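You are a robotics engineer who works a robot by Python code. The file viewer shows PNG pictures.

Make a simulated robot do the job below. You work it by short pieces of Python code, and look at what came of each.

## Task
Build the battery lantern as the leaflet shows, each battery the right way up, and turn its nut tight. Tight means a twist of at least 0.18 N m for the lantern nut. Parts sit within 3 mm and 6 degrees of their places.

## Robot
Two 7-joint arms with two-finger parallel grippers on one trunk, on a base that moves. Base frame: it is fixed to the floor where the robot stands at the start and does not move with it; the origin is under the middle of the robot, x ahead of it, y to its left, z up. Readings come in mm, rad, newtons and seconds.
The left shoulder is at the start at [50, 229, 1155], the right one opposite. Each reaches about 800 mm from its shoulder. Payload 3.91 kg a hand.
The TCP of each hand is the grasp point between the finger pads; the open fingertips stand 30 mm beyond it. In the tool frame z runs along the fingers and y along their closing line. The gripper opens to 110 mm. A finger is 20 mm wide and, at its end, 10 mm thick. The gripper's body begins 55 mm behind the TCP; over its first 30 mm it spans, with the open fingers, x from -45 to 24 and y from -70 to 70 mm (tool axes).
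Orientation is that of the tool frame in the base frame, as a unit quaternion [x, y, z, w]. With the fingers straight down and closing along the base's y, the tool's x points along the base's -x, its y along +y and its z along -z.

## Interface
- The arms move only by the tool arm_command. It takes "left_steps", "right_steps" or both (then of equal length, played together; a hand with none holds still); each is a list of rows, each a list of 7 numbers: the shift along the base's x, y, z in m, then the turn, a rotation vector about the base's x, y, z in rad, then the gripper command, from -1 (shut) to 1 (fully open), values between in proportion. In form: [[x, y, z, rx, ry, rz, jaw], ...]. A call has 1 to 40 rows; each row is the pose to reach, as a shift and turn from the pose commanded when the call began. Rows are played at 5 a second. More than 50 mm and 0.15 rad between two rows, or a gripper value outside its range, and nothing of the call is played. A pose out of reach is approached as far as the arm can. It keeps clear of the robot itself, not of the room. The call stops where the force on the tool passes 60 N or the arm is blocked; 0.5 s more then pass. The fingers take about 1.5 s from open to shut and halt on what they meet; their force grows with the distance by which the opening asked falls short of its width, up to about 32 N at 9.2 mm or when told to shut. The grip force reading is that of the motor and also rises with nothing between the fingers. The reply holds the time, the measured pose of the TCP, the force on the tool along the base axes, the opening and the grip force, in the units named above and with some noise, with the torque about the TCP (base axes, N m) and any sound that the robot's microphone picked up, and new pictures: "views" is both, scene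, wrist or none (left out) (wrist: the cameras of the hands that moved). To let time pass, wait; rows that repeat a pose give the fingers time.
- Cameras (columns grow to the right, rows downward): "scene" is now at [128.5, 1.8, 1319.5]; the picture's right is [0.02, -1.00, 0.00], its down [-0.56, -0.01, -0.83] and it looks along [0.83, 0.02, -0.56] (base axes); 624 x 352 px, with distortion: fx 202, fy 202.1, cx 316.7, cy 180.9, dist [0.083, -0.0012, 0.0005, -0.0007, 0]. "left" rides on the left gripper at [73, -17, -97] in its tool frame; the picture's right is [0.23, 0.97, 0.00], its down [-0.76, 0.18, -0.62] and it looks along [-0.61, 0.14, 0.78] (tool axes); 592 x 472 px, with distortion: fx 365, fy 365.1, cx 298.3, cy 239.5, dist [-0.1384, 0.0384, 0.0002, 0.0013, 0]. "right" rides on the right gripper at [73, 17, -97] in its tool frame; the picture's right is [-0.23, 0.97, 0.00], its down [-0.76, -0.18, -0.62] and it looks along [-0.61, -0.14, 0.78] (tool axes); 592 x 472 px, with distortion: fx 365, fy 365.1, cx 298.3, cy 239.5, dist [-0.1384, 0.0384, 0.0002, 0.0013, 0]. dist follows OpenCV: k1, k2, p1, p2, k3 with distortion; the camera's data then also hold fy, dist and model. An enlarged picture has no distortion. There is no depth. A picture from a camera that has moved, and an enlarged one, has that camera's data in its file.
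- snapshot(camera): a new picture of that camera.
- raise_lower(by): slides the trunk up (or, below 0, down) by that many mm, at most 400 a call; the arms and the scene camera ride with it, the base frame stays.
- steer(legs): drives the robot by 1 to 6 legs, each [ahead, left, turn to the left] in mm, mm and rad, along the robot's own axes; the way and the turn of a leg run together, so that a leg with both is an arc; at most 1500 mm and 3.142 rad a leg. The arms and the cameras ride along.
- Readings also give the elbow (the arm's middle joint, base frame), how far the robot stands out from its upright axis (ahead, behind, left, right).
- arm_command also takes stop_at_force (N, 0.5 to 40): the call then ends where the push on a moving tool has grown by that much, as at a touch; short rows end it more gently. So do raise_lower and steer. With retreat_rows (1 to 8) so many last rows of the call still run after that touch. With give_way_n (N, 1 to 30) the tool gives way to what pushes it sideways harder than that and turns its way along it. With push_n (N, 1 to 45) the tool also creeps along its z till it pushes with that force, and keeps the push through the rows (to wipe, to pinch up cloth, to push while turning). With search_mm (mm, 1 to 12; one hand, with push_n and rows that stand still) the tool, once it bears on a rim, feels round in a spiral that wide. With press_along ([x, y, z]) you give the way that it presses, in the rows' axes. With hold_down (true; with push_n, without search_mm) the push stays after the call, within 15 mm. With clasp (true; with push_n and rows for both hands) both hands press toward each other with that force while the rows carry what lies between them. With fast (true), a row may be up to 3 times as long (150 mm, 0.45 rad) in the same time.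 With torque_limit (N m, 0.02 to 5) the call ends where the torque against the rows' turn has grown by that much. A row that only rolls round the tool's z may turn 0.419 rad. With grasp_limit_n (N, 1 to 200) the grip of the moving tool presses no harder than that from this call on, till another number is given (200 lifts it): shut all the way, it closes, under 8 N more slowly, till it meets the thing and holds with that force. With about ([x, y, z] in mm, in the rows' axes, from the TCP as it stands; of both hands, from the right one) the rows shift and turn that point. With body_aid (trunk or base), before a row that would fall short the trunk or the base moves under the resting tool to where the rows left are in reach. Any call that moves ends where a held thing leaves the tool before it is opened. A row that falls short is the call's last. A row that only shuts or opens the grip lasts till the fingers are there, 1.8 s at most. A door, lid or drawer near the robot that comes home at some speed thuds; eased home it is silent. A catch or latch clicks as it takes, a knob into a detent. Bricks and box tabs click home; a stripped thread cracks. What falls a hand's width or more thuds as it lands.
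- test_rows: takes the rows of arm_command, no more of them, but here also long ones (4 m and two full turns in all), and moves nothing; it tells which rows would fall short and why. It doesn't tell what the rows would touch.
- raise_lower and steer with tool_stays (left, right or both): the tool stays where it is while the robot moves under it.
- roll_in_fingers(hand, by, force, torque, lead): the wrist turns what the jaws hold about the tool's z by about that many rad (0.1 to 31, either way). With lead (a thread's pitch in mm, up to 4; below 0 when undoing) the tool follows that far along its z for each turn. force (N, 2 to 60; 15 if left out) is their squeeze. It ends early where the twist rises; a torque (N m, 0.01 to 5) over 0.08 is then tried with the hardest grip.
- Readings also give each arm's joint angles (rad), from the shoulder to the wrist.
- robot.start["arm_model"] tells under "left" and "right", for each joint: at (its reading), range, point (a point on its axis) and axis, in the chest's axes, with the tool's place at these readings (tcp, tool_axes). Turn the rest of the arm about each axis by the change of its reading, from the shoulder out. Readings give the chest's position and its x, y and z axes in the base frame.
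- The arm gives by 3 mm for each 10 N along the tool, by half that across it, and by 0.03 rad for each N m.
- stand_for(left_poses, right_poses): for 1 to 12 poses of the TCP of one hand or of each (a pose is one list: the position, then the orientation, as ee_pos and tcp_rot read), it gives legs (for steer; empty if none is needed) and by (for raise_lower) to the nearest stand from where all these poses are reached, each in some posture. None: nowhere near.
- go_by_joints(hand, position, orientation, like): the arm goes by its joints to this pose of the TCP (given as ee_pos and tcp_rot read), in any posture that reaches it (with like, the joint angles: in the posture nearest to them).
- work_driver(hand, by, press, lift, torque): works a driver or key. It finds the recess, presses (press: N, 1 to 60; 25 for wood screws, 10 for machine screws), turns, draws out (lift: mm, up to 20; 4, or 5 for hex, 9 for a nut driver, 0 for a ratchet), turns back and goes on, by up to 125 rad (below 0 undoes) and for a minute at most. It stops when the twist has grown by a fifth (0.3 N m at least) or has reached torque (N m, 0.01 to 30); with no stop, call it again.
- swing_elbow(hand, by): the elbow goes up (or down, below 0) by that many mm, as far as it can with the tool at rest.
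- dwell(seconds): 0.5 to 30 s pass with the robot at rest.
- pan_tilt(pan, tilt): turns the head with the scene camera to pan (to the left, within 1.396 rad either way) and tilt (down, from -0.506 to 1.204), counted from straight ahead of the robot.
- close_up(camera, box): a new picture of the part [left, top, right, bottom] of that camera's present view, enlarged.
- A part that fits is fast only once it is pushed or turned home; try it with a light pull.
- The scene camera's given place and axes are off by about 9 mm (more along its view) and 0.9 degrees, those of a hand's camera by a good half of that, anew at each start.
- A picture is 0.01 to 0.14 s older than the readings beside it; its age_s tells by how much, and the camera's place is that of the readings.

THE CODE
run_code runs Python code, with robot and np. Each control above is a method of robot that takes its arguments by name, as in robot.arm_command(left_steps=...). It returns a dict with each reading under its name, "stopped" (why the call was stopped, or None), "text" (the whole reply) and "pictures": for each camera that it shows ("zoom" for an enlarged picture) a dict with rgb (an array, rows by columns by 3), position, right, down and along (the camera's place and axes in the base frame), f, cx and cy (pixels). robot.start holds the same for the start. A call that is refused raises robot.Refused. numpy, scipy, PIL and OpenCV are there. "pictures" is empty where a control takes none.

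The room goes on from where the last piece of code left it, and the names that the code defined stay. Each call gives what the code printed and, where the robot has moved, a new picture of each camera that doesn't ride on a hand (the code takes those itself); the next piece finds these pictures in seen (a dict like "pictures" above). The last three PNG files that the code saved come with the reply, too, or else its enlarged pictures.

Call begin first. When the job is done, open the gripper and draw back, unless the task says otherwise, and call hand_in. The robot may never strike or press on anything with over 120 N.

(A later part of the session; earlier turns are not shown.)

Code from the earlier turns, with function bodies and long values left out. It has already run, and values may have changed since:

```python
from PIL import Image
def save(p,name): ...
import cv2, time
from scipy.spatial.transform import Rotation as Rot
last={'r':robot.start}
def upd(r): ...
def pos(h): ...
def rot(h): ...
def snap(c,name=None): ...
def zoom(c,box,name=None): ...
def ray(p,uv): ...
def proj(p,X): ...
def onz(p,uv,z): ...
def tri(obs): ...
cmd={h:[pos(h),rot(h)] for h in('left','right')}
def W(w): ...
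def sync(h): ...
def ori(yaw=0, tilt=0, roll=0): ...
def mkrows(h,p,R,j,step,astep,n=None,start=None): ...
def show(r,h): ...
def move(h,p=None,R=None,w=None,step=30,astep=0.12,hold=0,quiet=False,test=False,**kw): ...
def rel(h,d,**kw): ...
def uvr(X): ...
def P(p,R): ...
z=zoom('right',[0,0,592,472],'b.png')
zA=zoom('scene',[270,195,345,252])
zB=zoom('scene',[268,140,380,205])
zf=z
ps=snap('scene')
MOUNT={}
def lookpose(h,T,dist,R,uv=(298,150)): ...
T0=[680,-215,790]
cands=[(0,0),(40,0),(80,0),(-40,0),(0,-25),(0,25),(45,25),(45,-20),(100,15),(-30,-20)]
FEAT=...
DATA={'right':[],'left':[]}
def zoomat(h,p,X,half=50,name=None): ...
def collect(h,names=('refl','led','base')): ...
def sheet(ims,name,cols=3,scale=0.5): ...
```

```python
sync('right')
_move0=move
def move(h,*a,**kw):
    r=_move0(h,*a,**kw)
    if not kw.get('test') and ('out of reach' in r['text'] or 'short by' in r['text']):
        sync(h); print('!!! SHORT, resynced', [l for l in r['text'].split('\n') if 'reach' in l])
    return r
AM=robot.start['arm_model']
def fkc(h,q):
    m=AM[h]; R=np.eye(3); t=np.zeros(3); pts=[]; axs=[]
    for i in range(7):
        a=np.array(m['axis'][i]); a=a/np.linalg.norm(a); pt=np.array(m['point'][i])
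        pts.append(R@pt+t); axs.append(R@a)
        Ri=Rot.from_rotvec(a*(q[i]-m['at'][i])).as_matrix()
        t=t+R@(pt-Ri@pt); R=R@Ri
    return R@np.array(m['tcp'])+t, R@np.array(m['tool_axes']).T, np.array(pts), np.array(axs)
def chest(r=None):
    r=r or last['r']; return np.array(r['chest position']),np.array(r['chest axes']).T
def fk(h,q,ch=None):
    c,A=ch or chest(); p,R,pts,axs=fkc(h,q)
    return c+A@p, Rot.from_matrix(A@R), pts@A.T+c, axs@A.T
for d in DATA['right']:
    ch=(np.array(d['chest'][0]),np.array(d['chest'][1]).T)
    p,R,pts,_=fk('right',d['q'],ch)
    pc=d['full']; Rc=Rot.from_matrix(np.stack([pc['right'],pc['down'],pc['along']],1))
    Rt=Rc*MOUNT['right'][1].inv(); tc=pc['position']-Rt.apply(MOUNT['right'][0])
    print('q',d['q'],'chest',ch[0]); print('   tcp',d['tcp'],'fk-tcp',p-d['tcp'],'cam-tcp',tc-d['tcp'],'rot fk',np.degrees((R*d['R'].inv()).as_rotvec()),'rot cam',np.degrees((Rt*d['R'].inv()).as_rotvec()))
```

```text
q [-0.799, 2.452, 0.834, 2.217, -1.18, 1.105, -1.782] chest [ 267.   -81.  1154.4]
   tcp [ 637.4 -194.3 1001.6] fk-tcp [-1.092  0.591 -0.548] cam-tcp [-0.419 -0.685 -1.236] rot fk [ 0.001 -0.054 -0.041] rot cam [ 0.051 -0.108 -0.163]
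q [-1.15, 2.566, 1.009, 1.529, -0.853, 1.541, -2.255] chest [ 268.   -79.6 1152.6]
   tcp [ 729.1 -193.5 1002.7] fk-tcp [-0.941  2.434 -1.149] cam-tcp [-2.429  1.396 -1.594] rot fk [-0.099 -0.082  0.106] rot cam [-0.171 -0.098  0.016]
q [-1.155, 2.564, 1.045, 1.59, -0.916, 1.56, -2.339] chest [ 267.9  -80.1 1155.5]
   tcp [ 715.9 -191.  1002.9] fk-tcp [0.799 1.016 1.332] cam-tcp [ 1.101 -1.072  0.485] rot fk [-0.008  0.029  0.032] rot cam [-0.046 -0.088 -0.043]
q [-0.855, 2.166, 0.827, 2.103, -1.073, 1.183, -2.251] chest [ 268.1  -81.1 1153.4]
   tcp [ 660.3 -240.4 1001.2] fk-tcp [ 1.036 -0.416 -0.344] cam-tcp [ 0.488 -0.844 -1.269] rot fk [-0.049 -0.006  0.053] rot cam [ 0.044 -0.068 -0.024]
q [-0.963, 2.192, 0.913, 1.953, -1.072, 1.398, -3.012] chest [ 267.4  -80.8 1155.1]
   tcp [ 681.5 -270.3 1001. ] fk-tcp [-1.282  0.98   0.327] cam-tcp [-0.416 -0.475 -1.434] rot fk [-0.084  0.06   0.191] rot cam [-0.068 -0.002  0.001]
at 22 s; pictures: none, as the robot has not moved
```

```python
from scipy.optimize import least_squares
def jac(h,q):
    p,R,pts,axs=fkc(h,q)
    return p,R,np.vstack([np.cross(axs,p-pts).T,axs.T*200]),pts
def ik(h,p,R,q0,ch=None,it=80,center=0.0):
    c,A=ch or chest(); pt=A.T@(np.array(p,float)-c); Rt=A.T@R.as_matrix()
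    rg=np.array(AM[h]['range']); q=np.array(q0,float); mid=rg.mean(1); hw=(rg[:,1]-rg[:,0])/2
    for i in range(it):
        pc,Rc,J,_=jac(h,q)
        e=np.r_[pt-pc,200*Rot.from_matrix(Rt@Rc.T).as_rotvec()]
        Ji=J.T@np.linalg.inv(J@J.T+25*np.eye(6))
        dq=Ji@e
        if center and i<it-15:
            g=-((q-mid)/hw)**5
            dq+= (np.eye(7)-Ji@J)@g*center
        m=np.abs(dq).max()
        if m>0.3: dq*=0.3/m
        q=np.clip(q+dq,rg[:,0],rg[:,1])
        if not center and np.linalg.norm(e)<0.05: break
    return q,np.linalg.norm(e)
def margin(h,q):
    rg=np.array(AM[h]['range']); return np.minimum(q-rg[:,0],rg[:,1]-q)
rng=np.random.default_rng(0)
def iks(h,p,R,ch=None,n=14,normal=True):
    rg=np.array(AM[h]['range']); out=[]
    for k in range(n):
        q0=rng.uniform(rg[:,0]*0.8,rg[:,1]*0.8)
        if normal: q0[:4]=[rng.uniform(0.5,2.3),rng.uniform(.3,1.1),rng.uniform(-2,0),1.6]
        q,e=ik(h,p,R,q0,ch,it=60,center=0.3)
        if e<0.5 and not any(np.abs(q-o).max()<0.4 for o in out): out.append(q)
    out.sort(key=lambda q:-margin(h,q).min()); return out
def gp(G,R,d=22,x=0): return np.array(G,float)-R.apply([x,0,d])
tasks=[('right','rack1',[833,-336,820],ori(-15,30)),('right','rack3',[901,-354,820],ori(-15,30)),('right','w1',[639,-172,820],ori(80,30)),('right','w2',[661,-145,820],ori(160,30)),
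('right','w3',[628,-140,820],ori(-10,30)),('right','hous',[869,-463,800],ori(0,0)),('right','hous45',[869,-463,800],ori(0,45)),('right','globe',[870,-258,830],ori(0,0)),('right','top',[642,-152,960],ori(0,0)),('right','top90',[642,-152,960],ori(90,0)),('right','hplace',[642,-152,820],ori(60,45)),
('left','w3',[628,-140,820],ori(-40,30)),('left','w2',[661,-145,820],ori(-125,30)),('left','hold',[642,-152,783],ori(-30,60))]
for h,n,G,R in tasks:
    s=iks(h,gp(G,R),R,n=8)
    print(h,n)
    for q in s[:2]: 
        el=fk(h,q)[2][3]; print('    ',q.round(2),'m',margin(h,q).min().round(2),'elb',el.round(0),'v',uvr(el)[1].round(0))
```

```text
right rack1
     [ 0.98  1.03 -1.3   1.81  0.71 -1.23  1.31] m 0.71 elb [ 536. -531. 1061.] v -624.0
     [ 0.58  0.89 -0.76  1.81  0.56 -1.39  1.08] m 0.61 elb [ 509. -511.  991.] v -600.0
right rack3
     [ 1.05  0.91 -1.29  1.5   0.8  -1.14  1.11] m 0.87 elb [ 563. -505. 1058.] v -604.0
     [ 1.27  0.93 -1.62  1.5  -2.25  1.03 -1.92] m 0.62 elb [ 575. -506. 1095.] v -608.0
right w1
     [ 0.85  1.11 -1.33  2.21  1.18 -0.91 -0.2 ] m 0.31 elb [ 507. -550. 1057.] v -638.0
     [ 0.27  0.9  -0.63  2.21 -2.06  1.25  2.76] m 0.24 elb [ 453. -523.  965.] v -601.0
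right w2
     [ 1.27  0.66 -1.64  1.6  -1.29  1.41  1.37] m 0.59 elb [ 619. -436. 1078.] v -548.0
right w3
     [ 1.54  0.39 -2.16  2.28 -2.39  1.53 -0.74] m 0.23 elb [ 655. -359. 1134.] v -479.0
     [-0.17 -0.09 -0.57  2.28  2.58  1.77 -2.53] m 0.23 elb [ 311. -267.  849.] v -323.0
right hous
     [ 1.15  0.88 -1.29  0.94  1.39 -1.37  0.18] m 0.63 elb [ 577. -497. 1074.] v -599.0
     [ 1.35 -0.02  1.7   0.94  1.67  1.33  2.34] m 0.38 elb [ 651. -269. 1085.] v -390.0
right hous45
     [ 0.63  1.25 -1.07  1.61  0.61 -0.56  0.95] m 0.91 elb [ 467. -575. 1069.] v -655.0
     [ 0.22  1.08 -0.45  1.61  0.65 -0.71  0.61] m 0.91 elb [ 440. -558. 1008.] v -633.0
right globe
     [ 1.29  0.63 -1.44  1.15  1.38 -1.44  0.67] m 0.56 elb [ 625. -427. 1084.] v -540.0
     [ 1.41  0.63 -1.66  1.15 -1.62  1.34 -2.46] m 0.54 elb [ 630. -427. 1110.] v -541.0
right top
     [ 1.76  0.71 -1.72  2.14  1.68 -1.48  1.56] m 0.37 elb [ 619. -451. 1199.] v -562.0
right top90
     [ 1.73  0.72 -1.69  2.14  1.67 -1.5  -0.01] m 0.37 elb [ 619. -451. 1193.] v -563.0
     [ 2.37  0.42 -2.41  2.14 -1.07  0.9   2.94] m 0.07 elb [ 576. -384. 1352.] v -488.0
right hplace
     [ 0.76  1.16 -1.46  2.3  -2.62  0.6  -2.6 ] m 0.21 elb [ 489. -559. 1055.] v -644.0
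     [-0.25  0.2  -0.04  2.3  -2.45  1.4   2.5 ] m 0.21 elb [ 302. -368.  856.] v -419.0
left w3
     [ 0.94  0.18 -1.53  1.94  0.56 -1.36  0.87] m 0.57 elb [525. 226. 974.] v 120.0
     [ 1.37  0.12 -1.91  1.94 -2.41  1.09 -1.9 ] m 0.45 elb [ 580.  215. 1086.] v 99.0
left w2
     [ 1.19  0.07 -1.54  1.3  -1.45  1.25  1.95] m 0.47 elb [ 569.  198. 1040.] v 84.0
     [ 1.13  0.07 -1.46  1.3   1.61 -1.31 -1.19] m 0.47 elb [ 562.  195. 1025.] v 83.0
left hold
     [ 0.13  0.17 -1.14  1.87 -0.39 -0.87  0.68] m 0.57 elb [327. 194. 850.] v 127.0
     [ 0.48  0.26 -1.49  1.87  2.76  1.01 -2.05] m 0.1 elb [415. 233. 885.] v 148.0
at 22 s; pictures: none, as the robot has not moved
```

```python
move('right',[680,-300,1100],ori(30,0))
r=upd(robot.steer(legs=[[-120,170,0]])); print(r['text']); sync('left'); sync('right')
ch=chest()
qR=np.array([1.76,0.71,-1.72,2.0,1.68,-1.48,1.56]); 
for h,pp,yaw in(('right',ch[0]+ch[1]@[400,-230,-60],20),('left',ch[0]+ch[1]@[400,230,-60],-10)):
    R=ori(yaw,0); q0=qR.copy()
    q,e=ik(h,pp,R,q0,center=0.1); print(h,pp,q,e,fk(h,q)[2][3])
    qa=np.array(r[h+'_joint angles'])
    for s in np.linspace(0,1,7):
        p_,_,pts,_=fk(h,qa+(q-qa)*s); print('   ',p_.round(0),pts[3].round(0),uvr(pts[3]).round(0))
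    globals()['tgt_'+h]=(pp,R,q)
```

```text
t=23.6 right pos [ 678.6 -298.8 1100.2] cmd [ 680. -300. 1100.] rot err 0.23 F [0.2, -1.0, -0.5] T [-0.03, 0.0, 0.01] w 109.6 gf 0.2 elb [500.5, -540.1, 1286.6] stop None
   >> right joints allow a turn about the tool's z of: [5.934, -0.349]
time_s: 25.9
left_ee_pos: [447.4, 319.2, 1070.8]
left_tcp_rot: [-0.075, 0.997, 0.0, 0.0]
left_wrist_force: [-0.6, 0.2, -0.8]
left_ft_torque: [-0.03, -0.01, 0.0]
left_grip_width: 110.3
left_gripper_force: 0.0
left_joint angles: [2.21, 0.922, -1.93, 2.138, -1.168, 1.513, -2.005]
left_elbow: [267.4, 560.8, 1270.1]
right_ee_pos: [535.0, -149.4, 1100.1]
right_tcp_rot: [-0.259, 0.966, 0.0, -0.002]
right_wrist_force: [0.7, 0.0, 0.1]
right_ft_torque: [-0.02, 0.01, -0.01]
right_grip_width: 109.6
right_gripper_force: 0.1
right_joint angles: [-0.656, 2.1, 0.937, 2.028, -1.11, 1.567, -2.676]
right_elbow: [357.4, -389.2, 1281.9]
trunk travel left (down, up): [-375.0, 128.0]
robot x, y, heading: [121.9, 68.5, 0.144]
stands out: [424.0, 295.0, 531.0, 560.0]
chest position: [121.2, 67.2, 1155.0]
chest axes: [[0.9888, 0.1493, 0.0003], [-0.1493, 0.9888, -0.0003], [-0.0003, 0.0003, 1.0]]
head pan, tilt: [-0.499, 0.85]
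right [ 551.077 -100.522 1095.189] [ 2.021  0.957 -1.687  1.959  1.907 -1.707  0.811] 5.381207745907639e-13 [ 415.323 -364.677 1237.986]
    [ 534. -150. 1100.] [ 356. -391. 1283.] [ 273. -453.]
    [ 548. -108. 1169.] [ 288. -432. 1261.] [ 199. -479.]
    [ 608. -141. 1277.] [ 259. -454. 1206.] [ 166. -495.]
    [ 682. -212. 1291.] [ 278. -454. 1151.] [ 185. -499.]
    [ 725. -185. 1205.] [ 332. -434. 1131.] [ 241. -490.]
    [ 671. -100. 1116.] [ 389. -402. 1162.] [ 303. -470.]
    [ 551. -101. 1095.] [ 415. -365. 1238.] [ 337. -438.]
left [ 482.399  354.326 1095.051] [ 2.021  0.956 -1.686  1.958  1.907 -1.707  0.686] 2.3753929960000387e-13 [ 274.969  566.518 1237.63 ]
    [ 447.  319. 1071.] [ 266.  559. 1270.] [369. 497.]
    [ 447.  194. 1126.] [ 268.  560. 1265.] [371. 498.]
    [ 503.  148. 1231.] [ 270.  562. 1259.] [374. 499.]
    [ 593.  194. 1282.] [ 271.  563. 1254.] [375. 500.]
    [ 645.  277. 1233.] [ 273.  564. 1248.] [377. 500.]
    [ 602.  334. 1139.] [ 274.  565. 1243.] [378. 501.]
    [ 482.  354. 1095.] [ 275.  567. 1238.] [380. 502.]
at 26 s; pictures: scene
```

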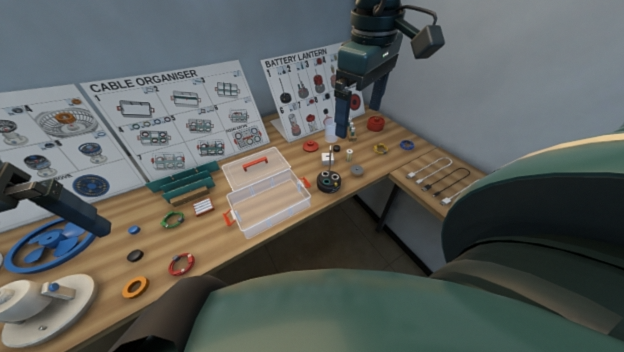

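```python
def gbj(h,p,R,q):
    r=upd(robot.go_by_joints(hand=h,position=[float(x) for x in p],orientation=[float(x) for x in R.as_quat()],like=[float(x) for x in q]))
    cmd[h]=[np.array(p,float),R]; show(r,h); print('   q',r[h+'_joint angles']); return r
for h in('right','left'):
    try: gbj(h,*globals()['tgt_'+h])
    except robot.Refused as e: print(h,'refused',e)
```

```text
t=32.3 right pos [ 550.3 -100.  1095.8] cmd [ 551.077 -100.522 1095.189] rot err 0.14 F [-0.2, 0.4, 0.3] T [0.01, -0.03, 0.03] w 109.6 gf 0.0 elb [419.3, -365.2, 1226.8] stop None
   q [1.955, 0.963, -1.604, 1.96, 1.887, -1.745, 0.824]
t=37.4 left pos [ 483.1  355.3 1095.9] cmd [ 482.399  354.326 1095.051] rot err 0.02 F [-0.6, 0.1, -0.2] T [0.03, -0.02, 0.02] w 110.3 gf 0.1 elb [277.4, 569.7, 1226.6] stop None
   q [1.943, 0.962, -1.592, 1.963, 1.88, -1.749, 0.703]
at 37 s; pictures: scene
```

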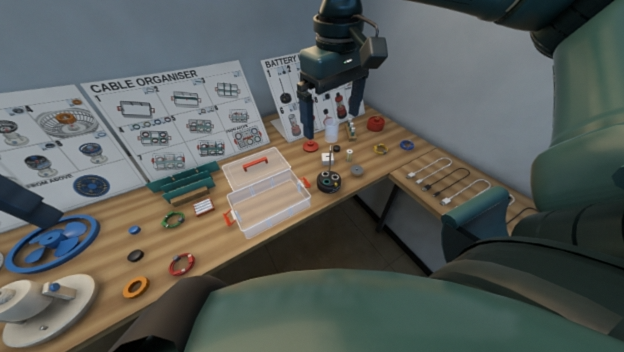

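```python
r=upd(robot.steer(legs=[[121,-137,0]])); print(r['robot x, y, heading'],r['stands out'],r['stopped']); sync('left'); sync('right')
r=upd(robot.pan_tilt(pan=-0.55,tilt=0.85))
OLD=DATA['right']; DATA['right']=[]
for yaw,tilt,uv in [(0,0,(285,130)),(0,-25,(285,150)),(45,-20,(300,170)),(40,0,(250,110)),(85,0,(300,140)),(130,0,(300,140))]:
    R=ori(yaw,tilt); p=lookpose('right',T0,335,R,uv); p[2]=max(p[2],990)
    r=move('right',p,R); print('   elbow v',uvr(r['right_elbow'])[1],r['right_joint angles']); collect('right')
    if uvr(r['right_elbow'])[1]<-640: break
sheet([d['full']['rgb'] for d in DATA['right']],'a.png',3,0.7)
```

```text
[257.6, -49.2, 0.154] [447.0, 295.0, 533.0, 534.0] None
t=41.8 right pos [ 634.9 -192.4 1003.6] cmd [ 634.698 -192.5   1003.917] rot err 0.41 F [0.8, -0.1, -0.8] T [0.0, 0.03, 0.0] w 109.6 gf 0.0 elb [565.2, -484.3, 1197.0] stop None
   >> right joints allow a turn about the tool's z of: [1.571, -4.363]
   elbow v -584.7471 [1.808, 0.983, -1.695, 2.243, 1.717, -1.552, 1.408]
t=43.5 right pos [ 710.8 -187.3 1004.6] cmd [ 712.686 -188.798 1003.355] rot err 0.31 F [-0.1, -0.1, -0.1] T [-0.04, 0.0, -0.03] w 109.6 gf 0.1 elb [611.5, -431.7, 1188.1] stop None
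   >> right joints allow a turn about the tool's z of: [2.094, -4.014]
   elbow v -542.1287 [1.71, 0.757, -1.705, 1.604, 2.04, -1.759, 1.021]
t=45.8 right pos [ 663.2 -207.7 1004.6] cmd [ 663.975 -207.354 1004.605] rot err 0.5 F [0.3, -0.5, 0.0] T [-0.03, 0.03, 0.01] w 109.6 gf 0.0 elb [599.4, -444.2, 1194.9] stop None
   >> right joints allow a turn about the tool's z of: [2.793, -3.491]
   elbow v -552.0438 [1.765, 0.806, -1.714, 1.936, 1.854, -1.827, 0.499]
t=47.3 right pos [ 632.6 -193.7 1007.7] cmd [ 631.877 -192.956 1007.43 ] rot err 0.49 F [0.4, -0.2, 0.5] T [0.0, 0.02, -0.01] w 109.6 gf 0.0 elb [564.5, -485.5, 1191.3] stop None
   >> right joints allow a turn about the tool's z of: [2.269, -3.665]
   elbow v -585.7885 [1.77, 0.991, -1.632, 2.255, 1.714, -1.58, 0.717]
t=49.7 right pos [ 664.7 -269.6 1000.8] cmd [ 663.726 -269.779 1000.861] rot err 0.19 F [0.9, 0.7, -1.0] T [-0.03, -0.03, -0.02] w 109.6 gf 0.0 elb [512.2, -530.4, 1175.0] stop None
   >> right joints allow a turn about the tool's z of: [3.316, -2.618]
   elbow v -619.6892 [1.747, 1.216, -1.635, 2.175, 1.676, -1.618, -0.368]
t=52.0 right pos [ 706.7 -265.1 1000.9] cmd [ 707.227 -265.242 1000.861] rot err 0.41 F [-0.1, 0.1, -0.3] T [0.01, 0.01, -0.01] w 109.6 gf 0.0 elb [536.8, -512.4, 1176.0] stop None
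   >> right joints allow a turn about the tool's z of: [4.189, -1.745]
   elbow v -606.8036 [1.695, 1.121, -1.609, 2.002, 1.655, -1.618, -1.239]
at 52 s; pictures: scene, a.png
```

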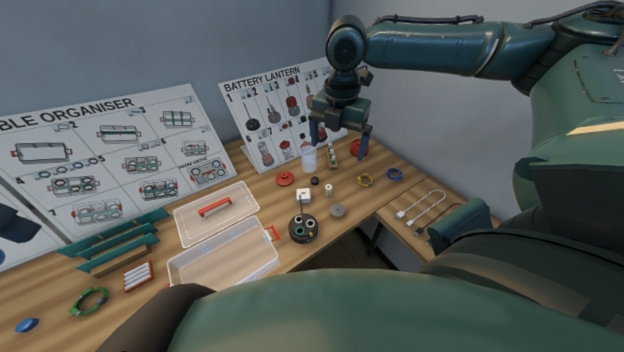

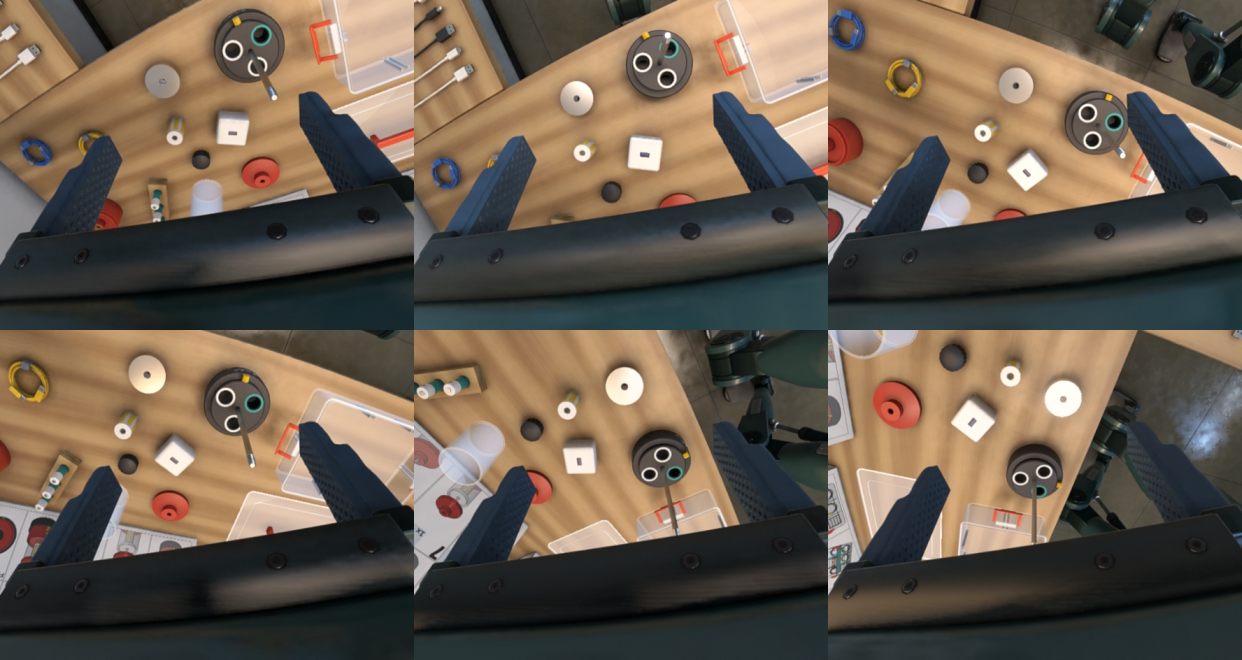

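```python
for yaw,tilt,p in [(175,0,[735,-230,990]),(175,-22,[670,-225,990]),(100,-22,[690,-200,990]),(100,22,[700,-330,950]),(90,0,[690,-280,890]),(60,25,[650,-310,880]),(20,0,[660,-270,890])]:
    R=ori(yaw,tilt)
    r=move('right',p,R); print('   elbow v',uvr(r['right_elbow'])[1],r['right_joint angles']); collect('right')
    if uvr(r['right_elbow'])[1]<-645: break
sheet([d['full']['rgb'] for d in DATA['right'][6:]],'a.png',3,0.7)
```

```text
t=54.3 right pos [ 736.1 -228.4  990.9] cmd [ 735. -230.  990.] rot err 0.37 F [0.8, 0.1, -0.4] T [0.0, 0.01, 0.02] w 109.6 gf 0.0 elb [572.7, -482.4, 1174.0] stop None
   >> right joints allow a turn about the tool's z of: [4.887, -0.873]
   elbow v -584.3382 [1.693, 0.969, -1.632, 1.876, 1.653, -1.59, -1.995]
t=56.0 right pos [ 669.4 -225.1  991.2] cmd [ 670. -225.  990.] rot err 0.22 F [-0.1, 0.5, 0.2] T [0.01, 0.0, 0.03] w 109.6 gf 0.0 elb [536.3, -515.3, 1169.8] stop None
   >> right joints allow a turn about the tool's z of: [4.712, -1.396]
   elbow v -609.5514999999999 [1.702, 1.126, -1.648, 2.403, 1.257, -1.532, -1.614]
t=59.1 right pos [ 691.8 -198.8  990.4] cmd [ 690. -200.  990.] rot err 0.04 F [0.3, 0.9, 0.0] T [-0.02, 0.02, 0.0] w 109.6 gf 0.0 elb [611.6, -420.2, 1212.6] stop None
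   >> right joints allow a turn about the tool's z of: [3.316, -2.618]
   elbow v -530.8666 [1.822, 0.719, -1.827, 2.011, 1.581, -1.777, -0.335]
t=61.4 right pos [ 699.2 -330.3  950.2] cmd [ 700. -330.  950.] rot err 0.24 F [0.4, 0.6, 0.8] T [0.02, -0.01, 0.0] w 109.6 gf 0.1 elb [457.7, -557.7, 1156.4] stop None
   >> right joints allow a turn about the tool's z of: [4.189, -1.745]
   elbow v -635.8975 [1.621, 1.419, -1.719, 1.887, 1.904, -1.318, -1.183]
t=63.1 right pos [ 689.4 -280.6  892. ] cmd [ 690. -280.  890.] rot err 0.26 F [-0.1, 0.4, -0.8] T [-0.02, -0.03, -0.01] w 109.6 gf 0.1 elb [528.4, -521.9, 1153.9] stop None
   >> right joints allow a turn about the tool's z of: [3.491, -2.443]
   elbow v -614.4934999999999 [1.56, 1.171, -1.826, 2.046, 1.438, -1.337, -0.522]
t=65.3 right pos [ 650.1 -310.2  880.9] cmd [ 650. -310.  880.] rot err 0.13 F [-0.4, -0.7, -0.2] T [0.01, 0.0, -0.02] w 109.6 gf 0.1 elb [403.5, -574.5, 1149.0] stop None
   >> right joints allow a turn about the tool's z of: [3.142, -2.618]
   elbow v -641.8634999999999 [1.424, 1.606, -1.819, 2.236, 1.449, -0.834, -0.288]
t=67.5 right pos [ 660.1 -270.2  890.4] cmd [ 660. -270.  890.] rot err 0.15 F [0.2, -0.7, -0.5] T [-0.01, -0.01, -0.02] w 109.6 gf 0.0 elb [520.8, -524.6, 1149.8] stop None
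   >> right joints allow a turn about the tool's z of: [2.094, -3.665]
   elbow v -615.6678 [1.559, 1.194, -1.838, 2.159, 1.408, -1.342, 0.789]
at 68 s; pictures: scene, a.png
```

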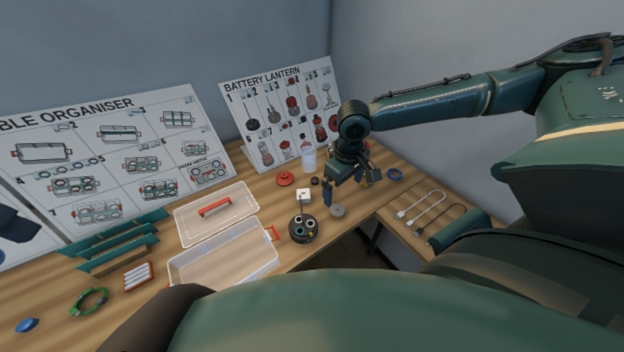

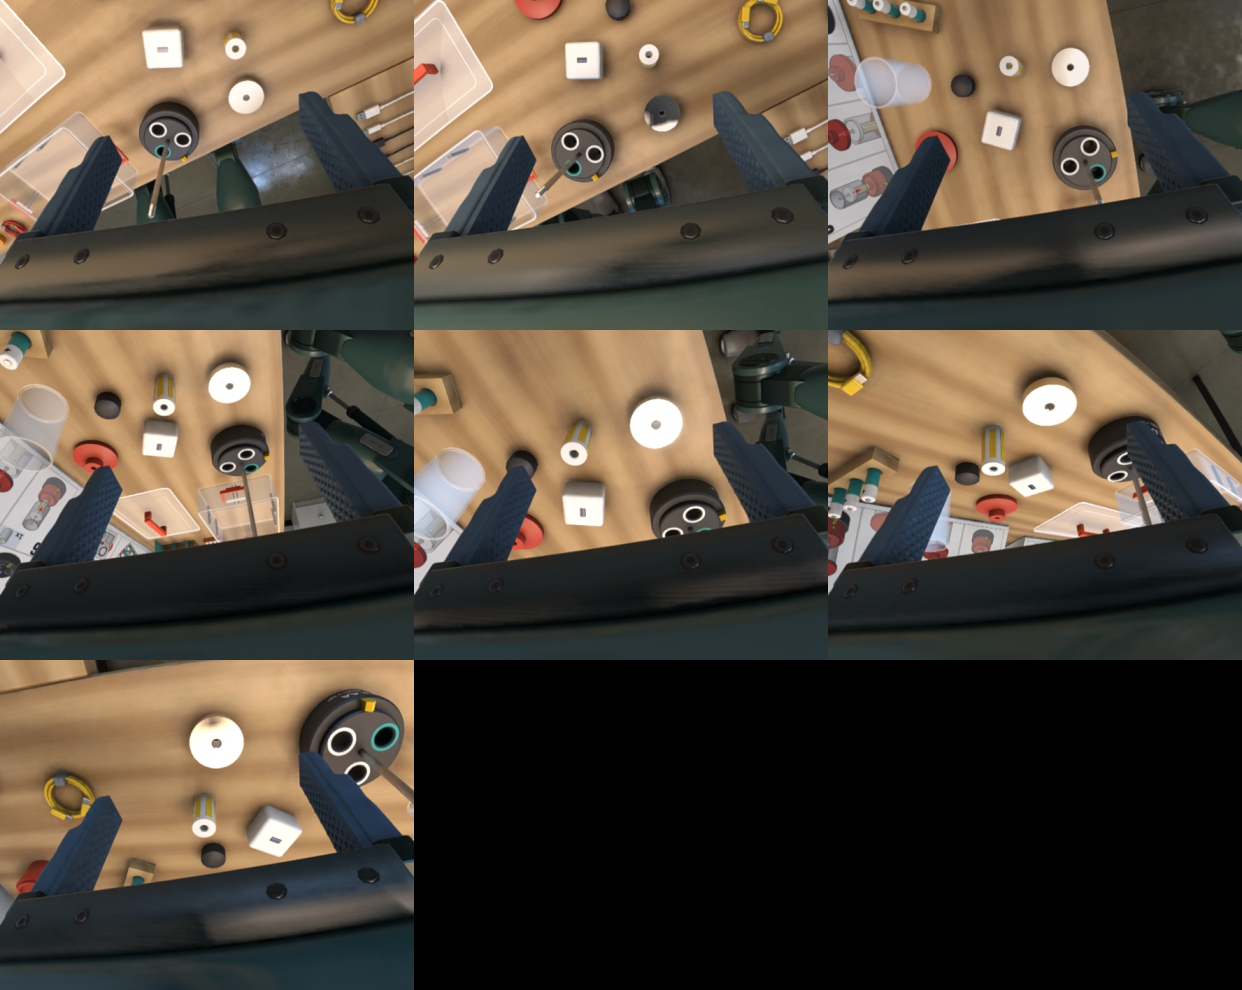

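```python
from scipy import ndimage as ndi
def basis(n):
    n=np.array(n,float); n/=np.linalg.norm(n)
    a=np.array([1.,0,0]) if abs(n[0])<0.9 else np.array([0,1.,0])
    e1=a-n*(a@n); e1/=np.linalg.norm(e1); return e1,np.cross(n,e1),n
def rectify(p,C,half,res=0.2,n=(0,0,1)):
    e1,e2,_=basis(n); s=np.arange(-half,half+1e-6,res); A,B=np.meshgrid(s,s)
    X=np.array(C,float)+A[...,None]*e1+B[...,None]*e2
    uv=proj(p,X.reshape(-1,3)).reshape(*A.shape,2).astype(np.float32)
    return cv2.remap(p['rgb'],uv[...,0],uv[...,1],cv2.INTER_LINEAR,borderMode=cv2.BORDER_REPLICATE),s
def chan(im,c):
    im=im.astype(np.float32)
    return {'b':im[...,2],'g':im[...,1],'r':im[...,0],'l':im.mean(2),'red':im[...,0]-im[...,1],'br':im[...,2]-im[...,0]}[c]
def findcirc(p,C,rs,pol=-1,c='b',search=8,res=0.2,n=(0,0,1),band=0.9,arc=None):
    # pol=-1: bright inside; +1: dark inside; 0: either. returns centre, r, edge pixel points
    e1,e2,_=basis(n); rs=np.atleast_1d(rs)
    half=max(rs)+search+2
    im,s=rectify(p,C,half,res,n); g=ndi.gaussian_filter(chan(im,c),1.5)
    gy,gx=np.gradient(g); mag=np.hypot(gx,gy); k=1/(mag+3)
    th=np.linspace(0,2*np.pi,120,endpoint=False) if arc is None else np.radians(np.linspace(arc[0],arc[1],90))
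    m=int(search/res); c0=len(s)//2; best=(-1e9,)
    for r in rs:
        S=np.zeros((2*m+1,2*m+1),np.float32)
        for t in th:
            i=c0+int(round(r*np.sin(t)/res)); j=c0+int(round(r*np.cos(t)/res))
            v=(gx[i-m:i+m+1,j-m:j+m+1]*np.cos(t)+gy[i-m:i+m+1,j-m:j+m+1]*np.sin(t))*k[i-m:i+m+1,j-m:j+m+1]
            S+= np.abs(v) if pol==0 else pol*v
        i,j=np.unravel_index(S.argmax(),S.shape)
        if S[i,j]>best[0]: best=(S[i,j],r,s[c0+j-m],s[c0+i-m])
    sc,r,a,b=best; g=ndi.gaussian_filter(chan(im,c),0.8)
    for it in range(2):
        rr=r+np.arange(-band,band+1e-6,0.05); pts=[];st=[]
        for t in th:
            v=ndi.map_coordinates(g,[(b+rr*np.sin(t)-s[0])/res,(a+rr*np.cos(t)-s[0])/res],order=3 if 0 else 1)
            d=ndi.gaussian_filter1d(v,3,order=1,mode='nearest'); d=np.abs(d) if pol==0 else pol*d
            i=d.argmax()
            if 1<i<len(rr)-2: pts.append([a+rr[i]*np.cos(t),b+rr[i]*np.sin(t)]); st.append(d[i])
        pts=np.array(pts); st=np.array(st)
        if len(pts)<10: return None
        pts=pts[st>0.3*np.percentile(st,70)]
        f=least_squares(lambda x:np.hypot(pts[:,0]-x[0],pts[:,1]-x[1])-x[2],[a,b,r],loss='cauchy',f_scale=0.12)
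        a,b,r=f.x
    e=np.hypot(pts[:,0]-a,pts[:,1]-b)-r; pts=pts[np.abs(e)<0.3]
    X=np.array(C,float)+pts[:,:1]*e1+pts[:,1:]*e2; uv=proj(p,X)
    Hh,Ww=p['rgb'].shape[:2]; uv=uv[(uv[:,0]>2)&(uv[:,0]<Ww-3)&(uv[:,1]>2)&(uv[:,1]<Hh-3)]
    return dict(C=np.array(C,float)+a*e1+b*e2,r=r,uv=uv,frac=len(uv)/len(th),score=sc/len(th))
def drawpts(im,uv,col=(255,0,0),rad=1):
    for u,v in uv:
        if np.isfinite(u) and abs(u)<5000 and abs(v)<5000: cv2.circle(im,(int(round(u*16)),int(round(v*16))),rad*16,col,-1,cv2.LINE_AA,4)
    return im
CIRC=dict(refl=('refl',np.arange(21,27,.4),0,'b'),led=('led',np.arange(9,12,.3),-1,'b'),w1=('base',np.arange(10,12.6,.3),-1,'g'),w2=('base',np.arange(10,12.6,.3),-1,'g'),w3=('base',np.arange(10,12.6,.3),-1,'g'))
def detect(d,fix=lambda p:p,search=9):
    d['det']={}; out={}
    for n,(zn,rs,pol,c) in CIRC.items():
        z=d['z'].get(zn)
        if z is None: continue
        f=findcirc(fix(z),FEAT[n],rs,pol,c,search=search)
        if f and f['frac']>0.55:
            d['det'][n]=f; out[zn]=drawpts(out.get(zn,z['rgb'].copy()),f['uv'],rad=2)
    return out
ims=[]
for i,d in enumerate(DATA['right']):
    o=detect(d); ims+=list(o.values())
    print(i,' '.join(f"{n}:{f['C'][:2].round(1)} r{f['r']:.1f} {f['frac']:.2f}" for n,f in d['det'].items()))
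sheet(ims,'a.png',7,0.33)
```

```text
0 refl:[ 658.  -259.1] r22.2 1.00 led:[ 725.9 -261. ] r10.6 0.97 w1:[ 636.8 -166.3] r11.3 1.00 w2:[ 661.1 -141.4] r11.3 0.79 w3:[ 627.4 -132.8] r11.2 1.00
1 refl:[ 661.3 -260.2] r22.2 1.00 led:[ 729.9 -262.3] r10.6 0.96 w1:[ 638.5 -167.3] r11.3 1.00 w2:[ 662.8 -142.4] r11.3 1.00 w3:[ 629.  -133.7] r11.2 0.71
2 refl:[ 662.3 -262.9] r22.2 1.00 led:[ 730.5 -265. ] r10.6 1.00 w1:[ 640.3 -169.4] r11.3 1.00 w2:[ 664.6 -144.6] r11.3 1.00 w3:[ 630.9 -135.9] r11.2 1.00
3 refl:[ 660.3 -261.9] r22.1 1.00 led:[ 728.  -263.9] r10.5 0.99 w1:[ 638.9 -168.5] r11.3 1.00 w2:[ 663.1 -143.7] r11.3 0.70 w3:[ 629.5 -135.1] r11.2 1.00
4 refl:[ 665.2 -264.6] r22.1 1.00 led:[ 733.  -267.3] r10.5 0.96 w1:[ 643.1 -169.8] r11.3 1.00 w2:[ 667.3 -145.1] r11.3 1.00 w3:[ 633.8 -136.5] r11.2 1.00
5 refl:[ 667.9 -263.5] r22.2 1.00 led:[ 736.6 -266. ] r10.6 1.00 w1:[ 644.3 -168.3] r11.3 1.00 w2:[ 668.6 -143.6] r11.3 1.00 w3:[ 634.9 -134.9] r11.2 0.76
6 refl:[ 668.9 -256.5] r22.2 1.00 led:[ 737.8 -258.7] r10.6 0.99 w1:[ 644.2 -162.4] r11.3 1.00 w2:[ 668.5 -137.6] r11.3 1.00
7 led:[ 736.2 -260.7] r10.7 1.00 w1:[ 644.3 -164.2] r11.3 1.00 w2:[ 668.7 -139.2] r11.3 1.00 w3:[ 634.9 -130.6] r11.2 0.74
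8 refl:[ 667.9 -260.7] r22.2 1.00 led:[ 736.3 -262.8] r10.6 0.87 w1:[ 645.3 -167.1] r11.3 1.00 w2:[ 669.6 -142.3] r11.3 1.00 w3:[ 635.9 -133.7] r11.2 0.68
9 refl:[ 666.5 -267.3] r21.9 1.00 led:[ 734.  -270.9] r10.4 1.00 w1:[ 643.4 -170.6] r11.3 1.00 w2:[ 667.5 -146. ] r11.3 1.00 w3:[ 634.1 -137.4] r11.2 0.65
10 refl:[ 667.  -264.9] r21.9 1.00 led:[ 734.1 -268. ] r10.4 0.97 w1:[ 644.4 -169.6] r11.2 1.00
11 refl:[ 658.9 -272.4] r21.3 1.00 led:[ 722.  -276.8] r10.0 1.00 w2:[ 662.3 -154. ] r11.0 1.00
12 refl:[ 657.4 -264.7] r21.7 0.94 led:[ 723.1 -267.1] r10.3 0.98 w1:[ 636.8 -171.5] r11.1 1.00 w2:[ 660.8 -147. ] r11.1 0.68 w3:[ 627.5 -138.4] r11.1 1.00
at 68 s; pictures: a.png
```

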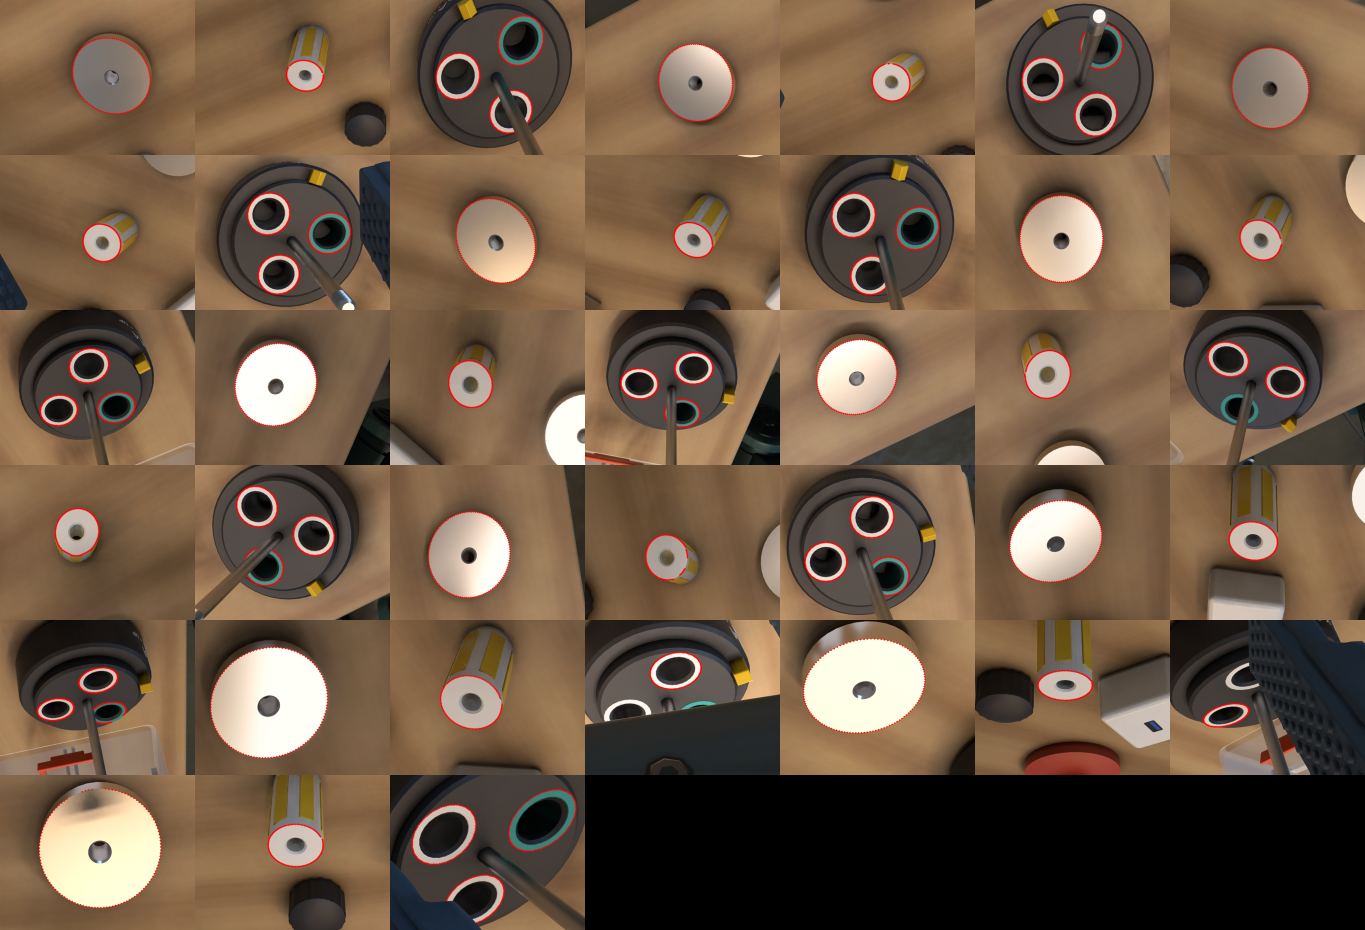

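```python
def camR(p): return Rot.from_matrix(np.stack([p['right'],p['down'],p['along']],1))
def nominal(h,ds):
    t=np.mean([d['R'].inv().apply(d['full']['position']-d['tcp']) for d in ds],0)
    R=Rot.concatenate([d['R'].inv()*camR(d['full']) for d in ds]).mean()
    return [t,R]
MOUNT['right']=nominal('right',DATA['right']+OLD); print(MOUNT['right'][0],MOUNT['right'][1].as_matrix())
MOUNT['right'][0]=np.array([73,17,-97.])
def sources(h,d,ch=None):
    pc=d['full']; Rt=camR(pc)*MOUNT[h][1].inv(); tc=pc['position']-Rt.apply(MOUNT[h][0])
    p,R,_,_=fk(h,d['q'],ch or (np.array(d['chest'][0]),np.array(d['chest'][1]).T))
    return dict(tcp=(d['tcp'],d['R']),cam=(tc,Rt),fk=(p,R),cmd=d['cmd'])
def fuse(h,d,use=('tcp','cam','fk')):
    s=sources(h,d); return np.mean([s[k][0] for k in use],0),Rot.concatenate([s[k][1] for k in use]).mean()
def normrays(z,uv): 
    v=np.c_[(uv[:,0]-z['cx'])/z['f'],(uv[:,1]-z['cy'])/z['f'],np.ones(len(uv))]; return v
def ba(sets,names,sp=0.6,sr=0.08,x0c=None):
    hs=list(sets); views=[(h,d) for h in hs for d in sets[h]]
    pri=[fuse(h,d) for h,d in views]
    obs=[[(names.index(n),normrays(d['z'][CIRC[n][0]],f['uv'][::4])) for n,f in d['det'].items() if n in names] for h,d in views]
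    nh=len(hs); nc=len(names)
    x0=np.r_[np.zeros(6*nh),np.ravel([list(FEAT[n])+[CIRC[n][1].mean()] for n in names]),np.zeros(6*len(views))]
    def unpack(x): return x[:6*nh].reshape(-1,6),x[6*nh:6*nh+4*nc].reshape(-1,4),x[6*nh+4*nc:].reshape(-1,6)
    def res(x):
        M,Cs,V=unpack(x); out=[]
        for (h,d),(p,R),ob,v in zip(views,pri,obs,V):
            m=M[hs.index(h)]
            Rt=Rot.from_rotvec(np.radians(v[3:]))*R; o=p+v[:3]+Rt.apply(MOUNT[h][0]+m[:3])
            Rc=(Rt*Rot.from_rotvec(np.radians(m[3:]))*MOUNT[h][1]).as_matrix()
            for k,rays in ob:
                D=rays@Rc.T; X=o+D*((Cs[k,2]-o[2])/D[:,2])[:,None]
                out.append((np.hypot(X[:,0]-Cs[k,0],X[:,1]-Cs[k,1])-Cs[k,3])/0.15)
            out.append(v[:3]/sp); out.append(v[3:]/sr)
        out.append((M[:,:3]/4).ravel()); out.append((M[:,3:]/0.6).ravel())
        return np.concatenate(out)
    f=least_squares(res,x0,loss='soft_l1',f_scale=2)
    M,Cs,V=unpack(f.x); sd=np.sqrt(np.diag(np.linalg.inv(f.jac.T@f.jac))); sM,sC,_=unpack(sd)
    print('rms',np.sqrt(np.mean(f.fun**2)))
    for h,m,s in zip(hs,M,sM): print(h,'mount',m,'sd',s)
    for n,c,s in zip(names,Cs,sC): print(n,c,'sd',s)
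    print('view pert rms',V.std(0))
    tru=[(p+v[:3],Rot.from_rotvec(np.radians(v[3:]))*R) for (p,R),v in zip(pri,V)]
    for k in('tcp','cam','fk','cmd'):
        E=np.array([np.r_[sources(h,d)[k][0]-t[0],np.degrees((sources(h,d)[k][1]*t[1].inv()).as_rotvec())] for (h,d),t in zip(views,tru)])
        print(k,'mean',E.mean(0),'sd',E.std(0))
    return dict(zip(hs,M)),dict(zip(names,Cs)),tru
names=['refl','led','w1','w2','w3']
M,Cs,tru=ba({'right':DATA['right']},names)
```

```text
[ 73.366  16.9   -95.873] [[-0.227 -0.761 -0.607]
 [ 0.974 -0.177 -0.142]
 [ 0.001 -0.624  0.782]]
rms 0.2721115851191719
right mount [-1.471  4.204 -1.373  0.112 -0.067  0.288] sd [0.567 0.387 1.206 0.036 0.04  0.121]
refl [ 662.331 -259.532  777.298   22.897] sd [0.28  0.303 0.741 0.089]
led [ 733.177 -262.232  805.238   10.972] sd [0.298 0.317 0.719 0.043]
w1 [ 639.787 -163.661  797.468   11.511] sd [0.329 0.322 0.727 0.045]
w2 [ 664.632 -138.454  797.444   11.513] sd [0.304 0.379 0.727 0.046]
w3 [ 630.351 -129.505  797.433   11.424] sd [0.38  0.421 0.73  0.046]
view pert rms [0.407 0.405 0.403 0.024 0.028 0.023]
tcp mean [-0.125  0.144  0.398 -0.019  0.012 -0.   ] sd [0.652 0.538 0.29  0.062 0.057 0.071]
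cam mean [ 0.288 -0.476 -0.666  0.011 -0.001  0.004] sd [0.63  0.791 0.7   0.049 0.053 0.045]
fk mean [-0.19   0.343  0.244  0.026 -0.004  0.004] sd [0.734 0.656 0.845 0.029 0.048 0.042]
cmd mean [-0.242  0.126 -0.07   0.003  0.067  0.024] sd [0.493 0.518 0.66  0.121 0.172 0.092]
at 68 s; pictures: none, as the robot has not moved
```

```python
CAL={'right':M['right'].copy()}
for n in names: FEAT[n]=Cs[n][:3].copy()
def handpose(h,p,usecmd=True):
    r=last['r']; d=dict(full=p,tcp=pos(h),R=rot(h),cmd=cmd[h],q=r[h+'_joint angles'],chest=(r['chest position'],r['chest axes']))
    s=sources(h,d); ks=['tcp','cam','fk']
    P_=np.mean([s[k][0] for k in ks],0)
    if usecmd and np.linalg.norm(s['cmd'][0]-P_)<2.0: P_=np.mean([s[k][0] for k in ks+['cmd']],0)
    return P_,Rot.concatenate([s[k][1] for k in ks]).mean()
def setcam(p,h,hp):
    m=CAL[h]; q=dict(p); P_,R=hp
    q['position']=P_+R.apply(MOUNT[h][0]+m[:3]); Rc=(R*Rot.from_rotvec(np.radians(m[3:]))*MOUNT[h][1]).as_matrix()
    q['right'],q['down'],q['along']=Rc.T; q['hp']=hp; q['hand']=h; return q
def look(h,name=None,usecmd=True):
    p=snap(h,name); return setcam(p,h,handpose(h,p,usecmd))
def lz(p,X,half=50,name=None):
    h=p['hand']; z=zoomat(h,p,X,half,name)
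    if z is None: return None
    for k in('position','right','down','along','hp','hand'): z[k]=p.get(k)
    return z
def mv(h,*a,**k):
    k.setdefault('quiet',True); k.setdefault('hold',2)
    r=move(h,*a,**k)
    if not k.get('test'): print(h,'at',pos(h),'cmd',cmd[h][0],'F',r[h+'_wrist_force'],'w',r[h+'_grip_width'],'elbow v',round(uvr(r[h+'_elbow'])[1]),'q',np.round(r[h+'_joint angles'],2))
    return r
SUR=[]
HOUS=np.array([875,-461,815.]); BAT=np.array([870,-342,820.])
for p,R in [([790,-350,930],ori(-20,0)),([800,-420,900],ori(0,10)),([850,-400,930],ori(-60,0))]:
    mv('right',p,R); q=look('right'); SUR.append(dict(full=q,hous=lz(q,HOUS-[0,0,20],100),bat=lz(q,BAT-[0,0,20],100)))
sheet([s[k]['rgb'] for k in('full','hous','bat') for s in SUR if s[k] is not None],'a.png',3,0.75)
```

```text
right at [ 791.7 -350.1  930. ] cmd [ 790. -350.  930.] F [-0.3, -0.8, 0.6] w 109.6 elbow v -607 q [ 1.59  1.12 -1.73  1.6   1.58 -1.43  0.98]
right at [ 800.  -419.2  898.2] cmd [ 800. -420.  900.] F [-0.7, 0.8, -0.5] w 109.6 elbow v -624 q [ 1.51  1.27 -1.73  1.6   1.46 -1.2   0.51]
right at [ 850.4 -400.8  929.5] cmd [ 850. -400.  930.] F [0.5, 0.2, -0.6] w 109.6 elbow v -591 q [ 1.56  1.   -1.7   1.21  1.62 -1.44  1.42]
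at 73 s; pictures: scene, a.png
```

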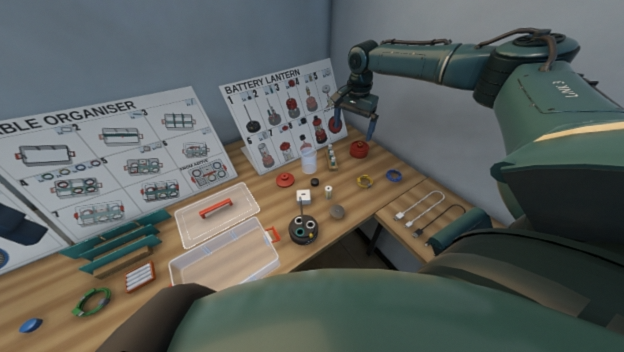

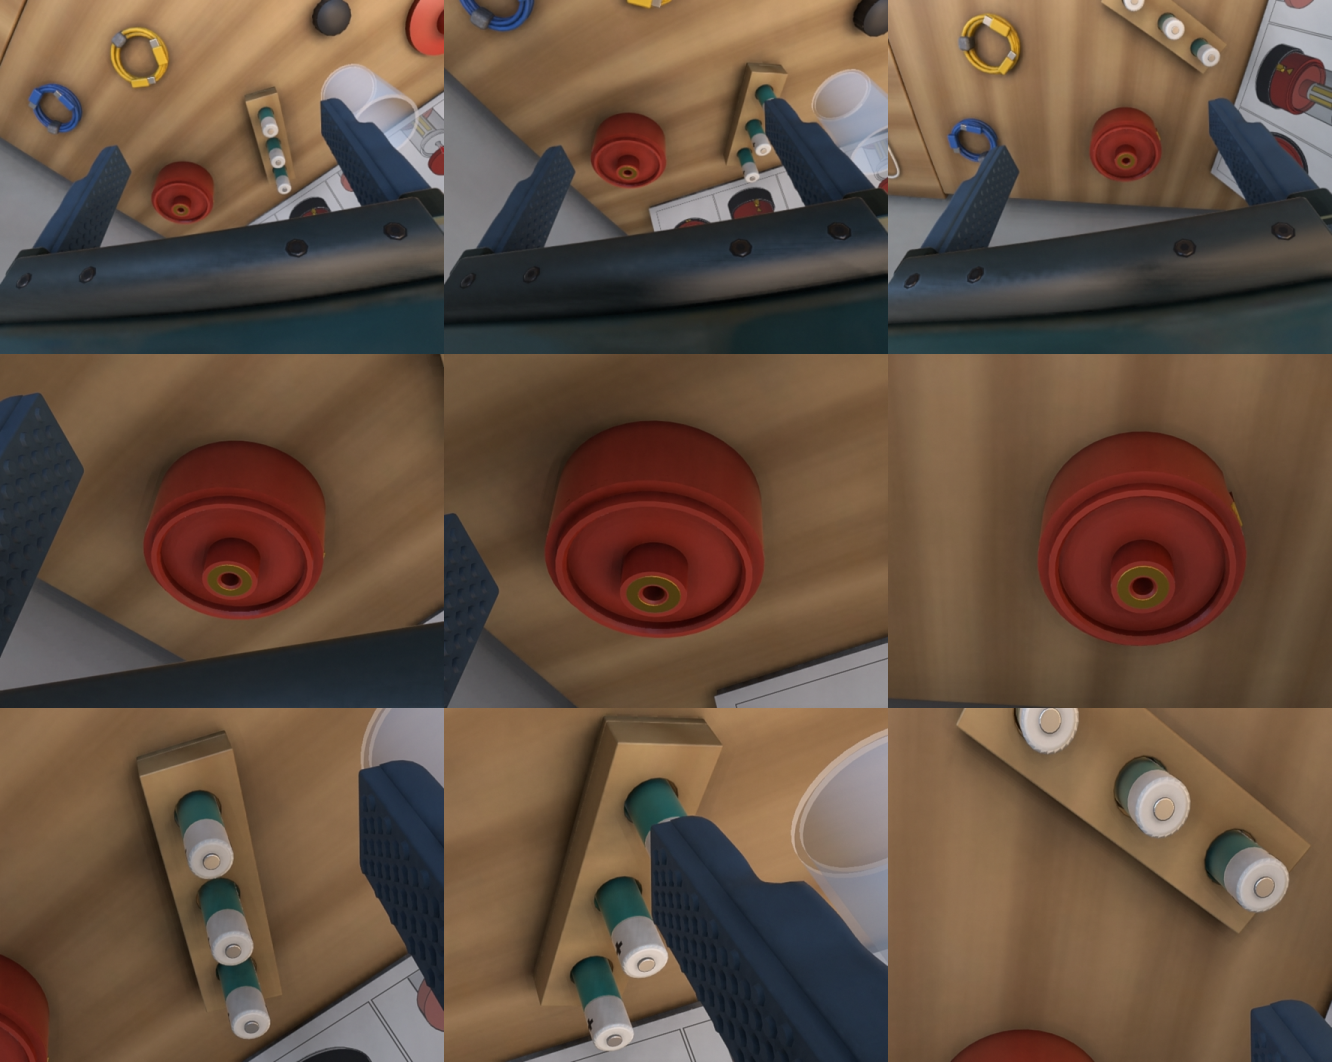

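```python
def fitcirc(pics,C,rs,pol=-1,c='b',search=3,n=(0,0,1),arc=None,minfrac=0.35,draw=None,iters=2,fixz=False,**k):
    C=np.array(C,float); rs=np.atleast_1d(rs).astype(float); e1,e2,nn=basis(n)
    for it in range(iters):
        fs=[(p,findcirc(p,C,rs,pol,c,search=search,n=n,arc=arc,**k)) for p in pics if p is not None]
        fs=[(p,f) for p,f in fs if f and f['frac']>minfrac]
        obs=[]
        for p,f in fs:
            D=np.array([ray(p,u)[1] for u in f['uv']]); obs.append((p['position'],D))
        def res(x):
            out=[]
            for o,D in obs:
                X=o+D*(((x[:3]-o)@nn)/(D@nn))[:,None]; out.append(np.linalg.norm(X-x[:3],axis=1)-x[3])
            out.append([((x[:3]-C)@nn)*(100 if fixz else 0.001)])
            return np.concatenate(out)
        f=least_squares(res,np.r_[C,np.mean([f['r'] for p,f in fs])],loss='soft_l1',f_scale=0.3); C=f.x[:3]; r=f.x[3]
        rs=np.array([r-.3,r,r+.3])
    print('  C',C.round(2),'r %.2f rms %.2f'%(r,np.sqrt(np.mean(f.fun**2))),'views',[ (ff['C'][:2]-C[:2]).round(1).tolist() for p,ff in fs])
    if draw is not None:
        for p,ff in fs: draw.append(drawpts(p['rgb'].copy(),ff['uv'],(0,255,0)))
    return C,r
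B=[]
for a,b in zip([(281,204),(311,324),(335,424)],[(216,16),(367,135),(503,239)]):
    X,e=tri([(SUR[0]['bat'],a),(SUR[2]['bat'],b)]); print(X,e); B.append(X)
X,e=tri([(SUR[0]['hous'],(307,300)),(SUR[1]['hous'],(279,317)),(SUR[2]['hous'],(339,309))]); print(X,e); HOUS=X
S2=[]
for p,R in [([840,-290,940],ori(60,0)),([800,-240,940],ori(0,0)),([840,-220,940],ori(-45,0)),([770,-290,930],ori(30,15))]:
    mv('right',p,R); q=look('right'); S2.append(dict(full=q,globe=lz(q,[874,-253,805],110),cap=lz(q,[835,-150,775],80),nut=lz(q,[800,-245,775],50),bat=lz(q,BAT-[0,0,10],100)))
blank=np.zeros((472,592,3),np.uint8)
sheet([s[k]['rgb'] if s[k] is not None else blank for k in('full','globe','cap','nut') for s in S2],'a.png',4,0.6)
```

```text
[ 851.443 -336.808  812.271] [0.39, 0.39]
[ 886.095 -346.382  812.129] [0.55, 0.55]
[ 922.221 -356.274  809.331] [0.4, 0.4]
[ 889.607 -471.718  803.185] [0.7, 0.44, 0.37]
right at [ 841.3 -288.4  940.8] cmd [ 840. -290.  940.] F [-0.5, 0.7, -0.4] w 109.6 elbow v -563 q [ 1.54  0.87 -1.64  1.39  1.57 -1.47 -0.38]
right at [ 801.1 -239.1  940.4] cmd [ 800. -240.  940.] F [-0.2, 0.3, 0.4] w 109.6 elbow v -565 q [ 1.52  0.86 -1.62  1.58  1.53 -1.49  0.88]
right at [ 840.5 -221.7  941.4] cmd [ 840. -220.  940.] F [-0.3, -0.4, -0.2] w 109.6 elbow v -535 q [ 1.54  0.73 -1.64  1.37  1.56 -1.48  1.59]
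right at [ 771.9 -290.9  930. ] cmd [ 770. -290.  930.] F [0.4, 0.0, -0.7] w 109.6 elbow v -618 q [ 1.54  1.2  -1.68  1.9   1.42 -1.19  0.36]
at 85 s; pictures: scene, a.png
```

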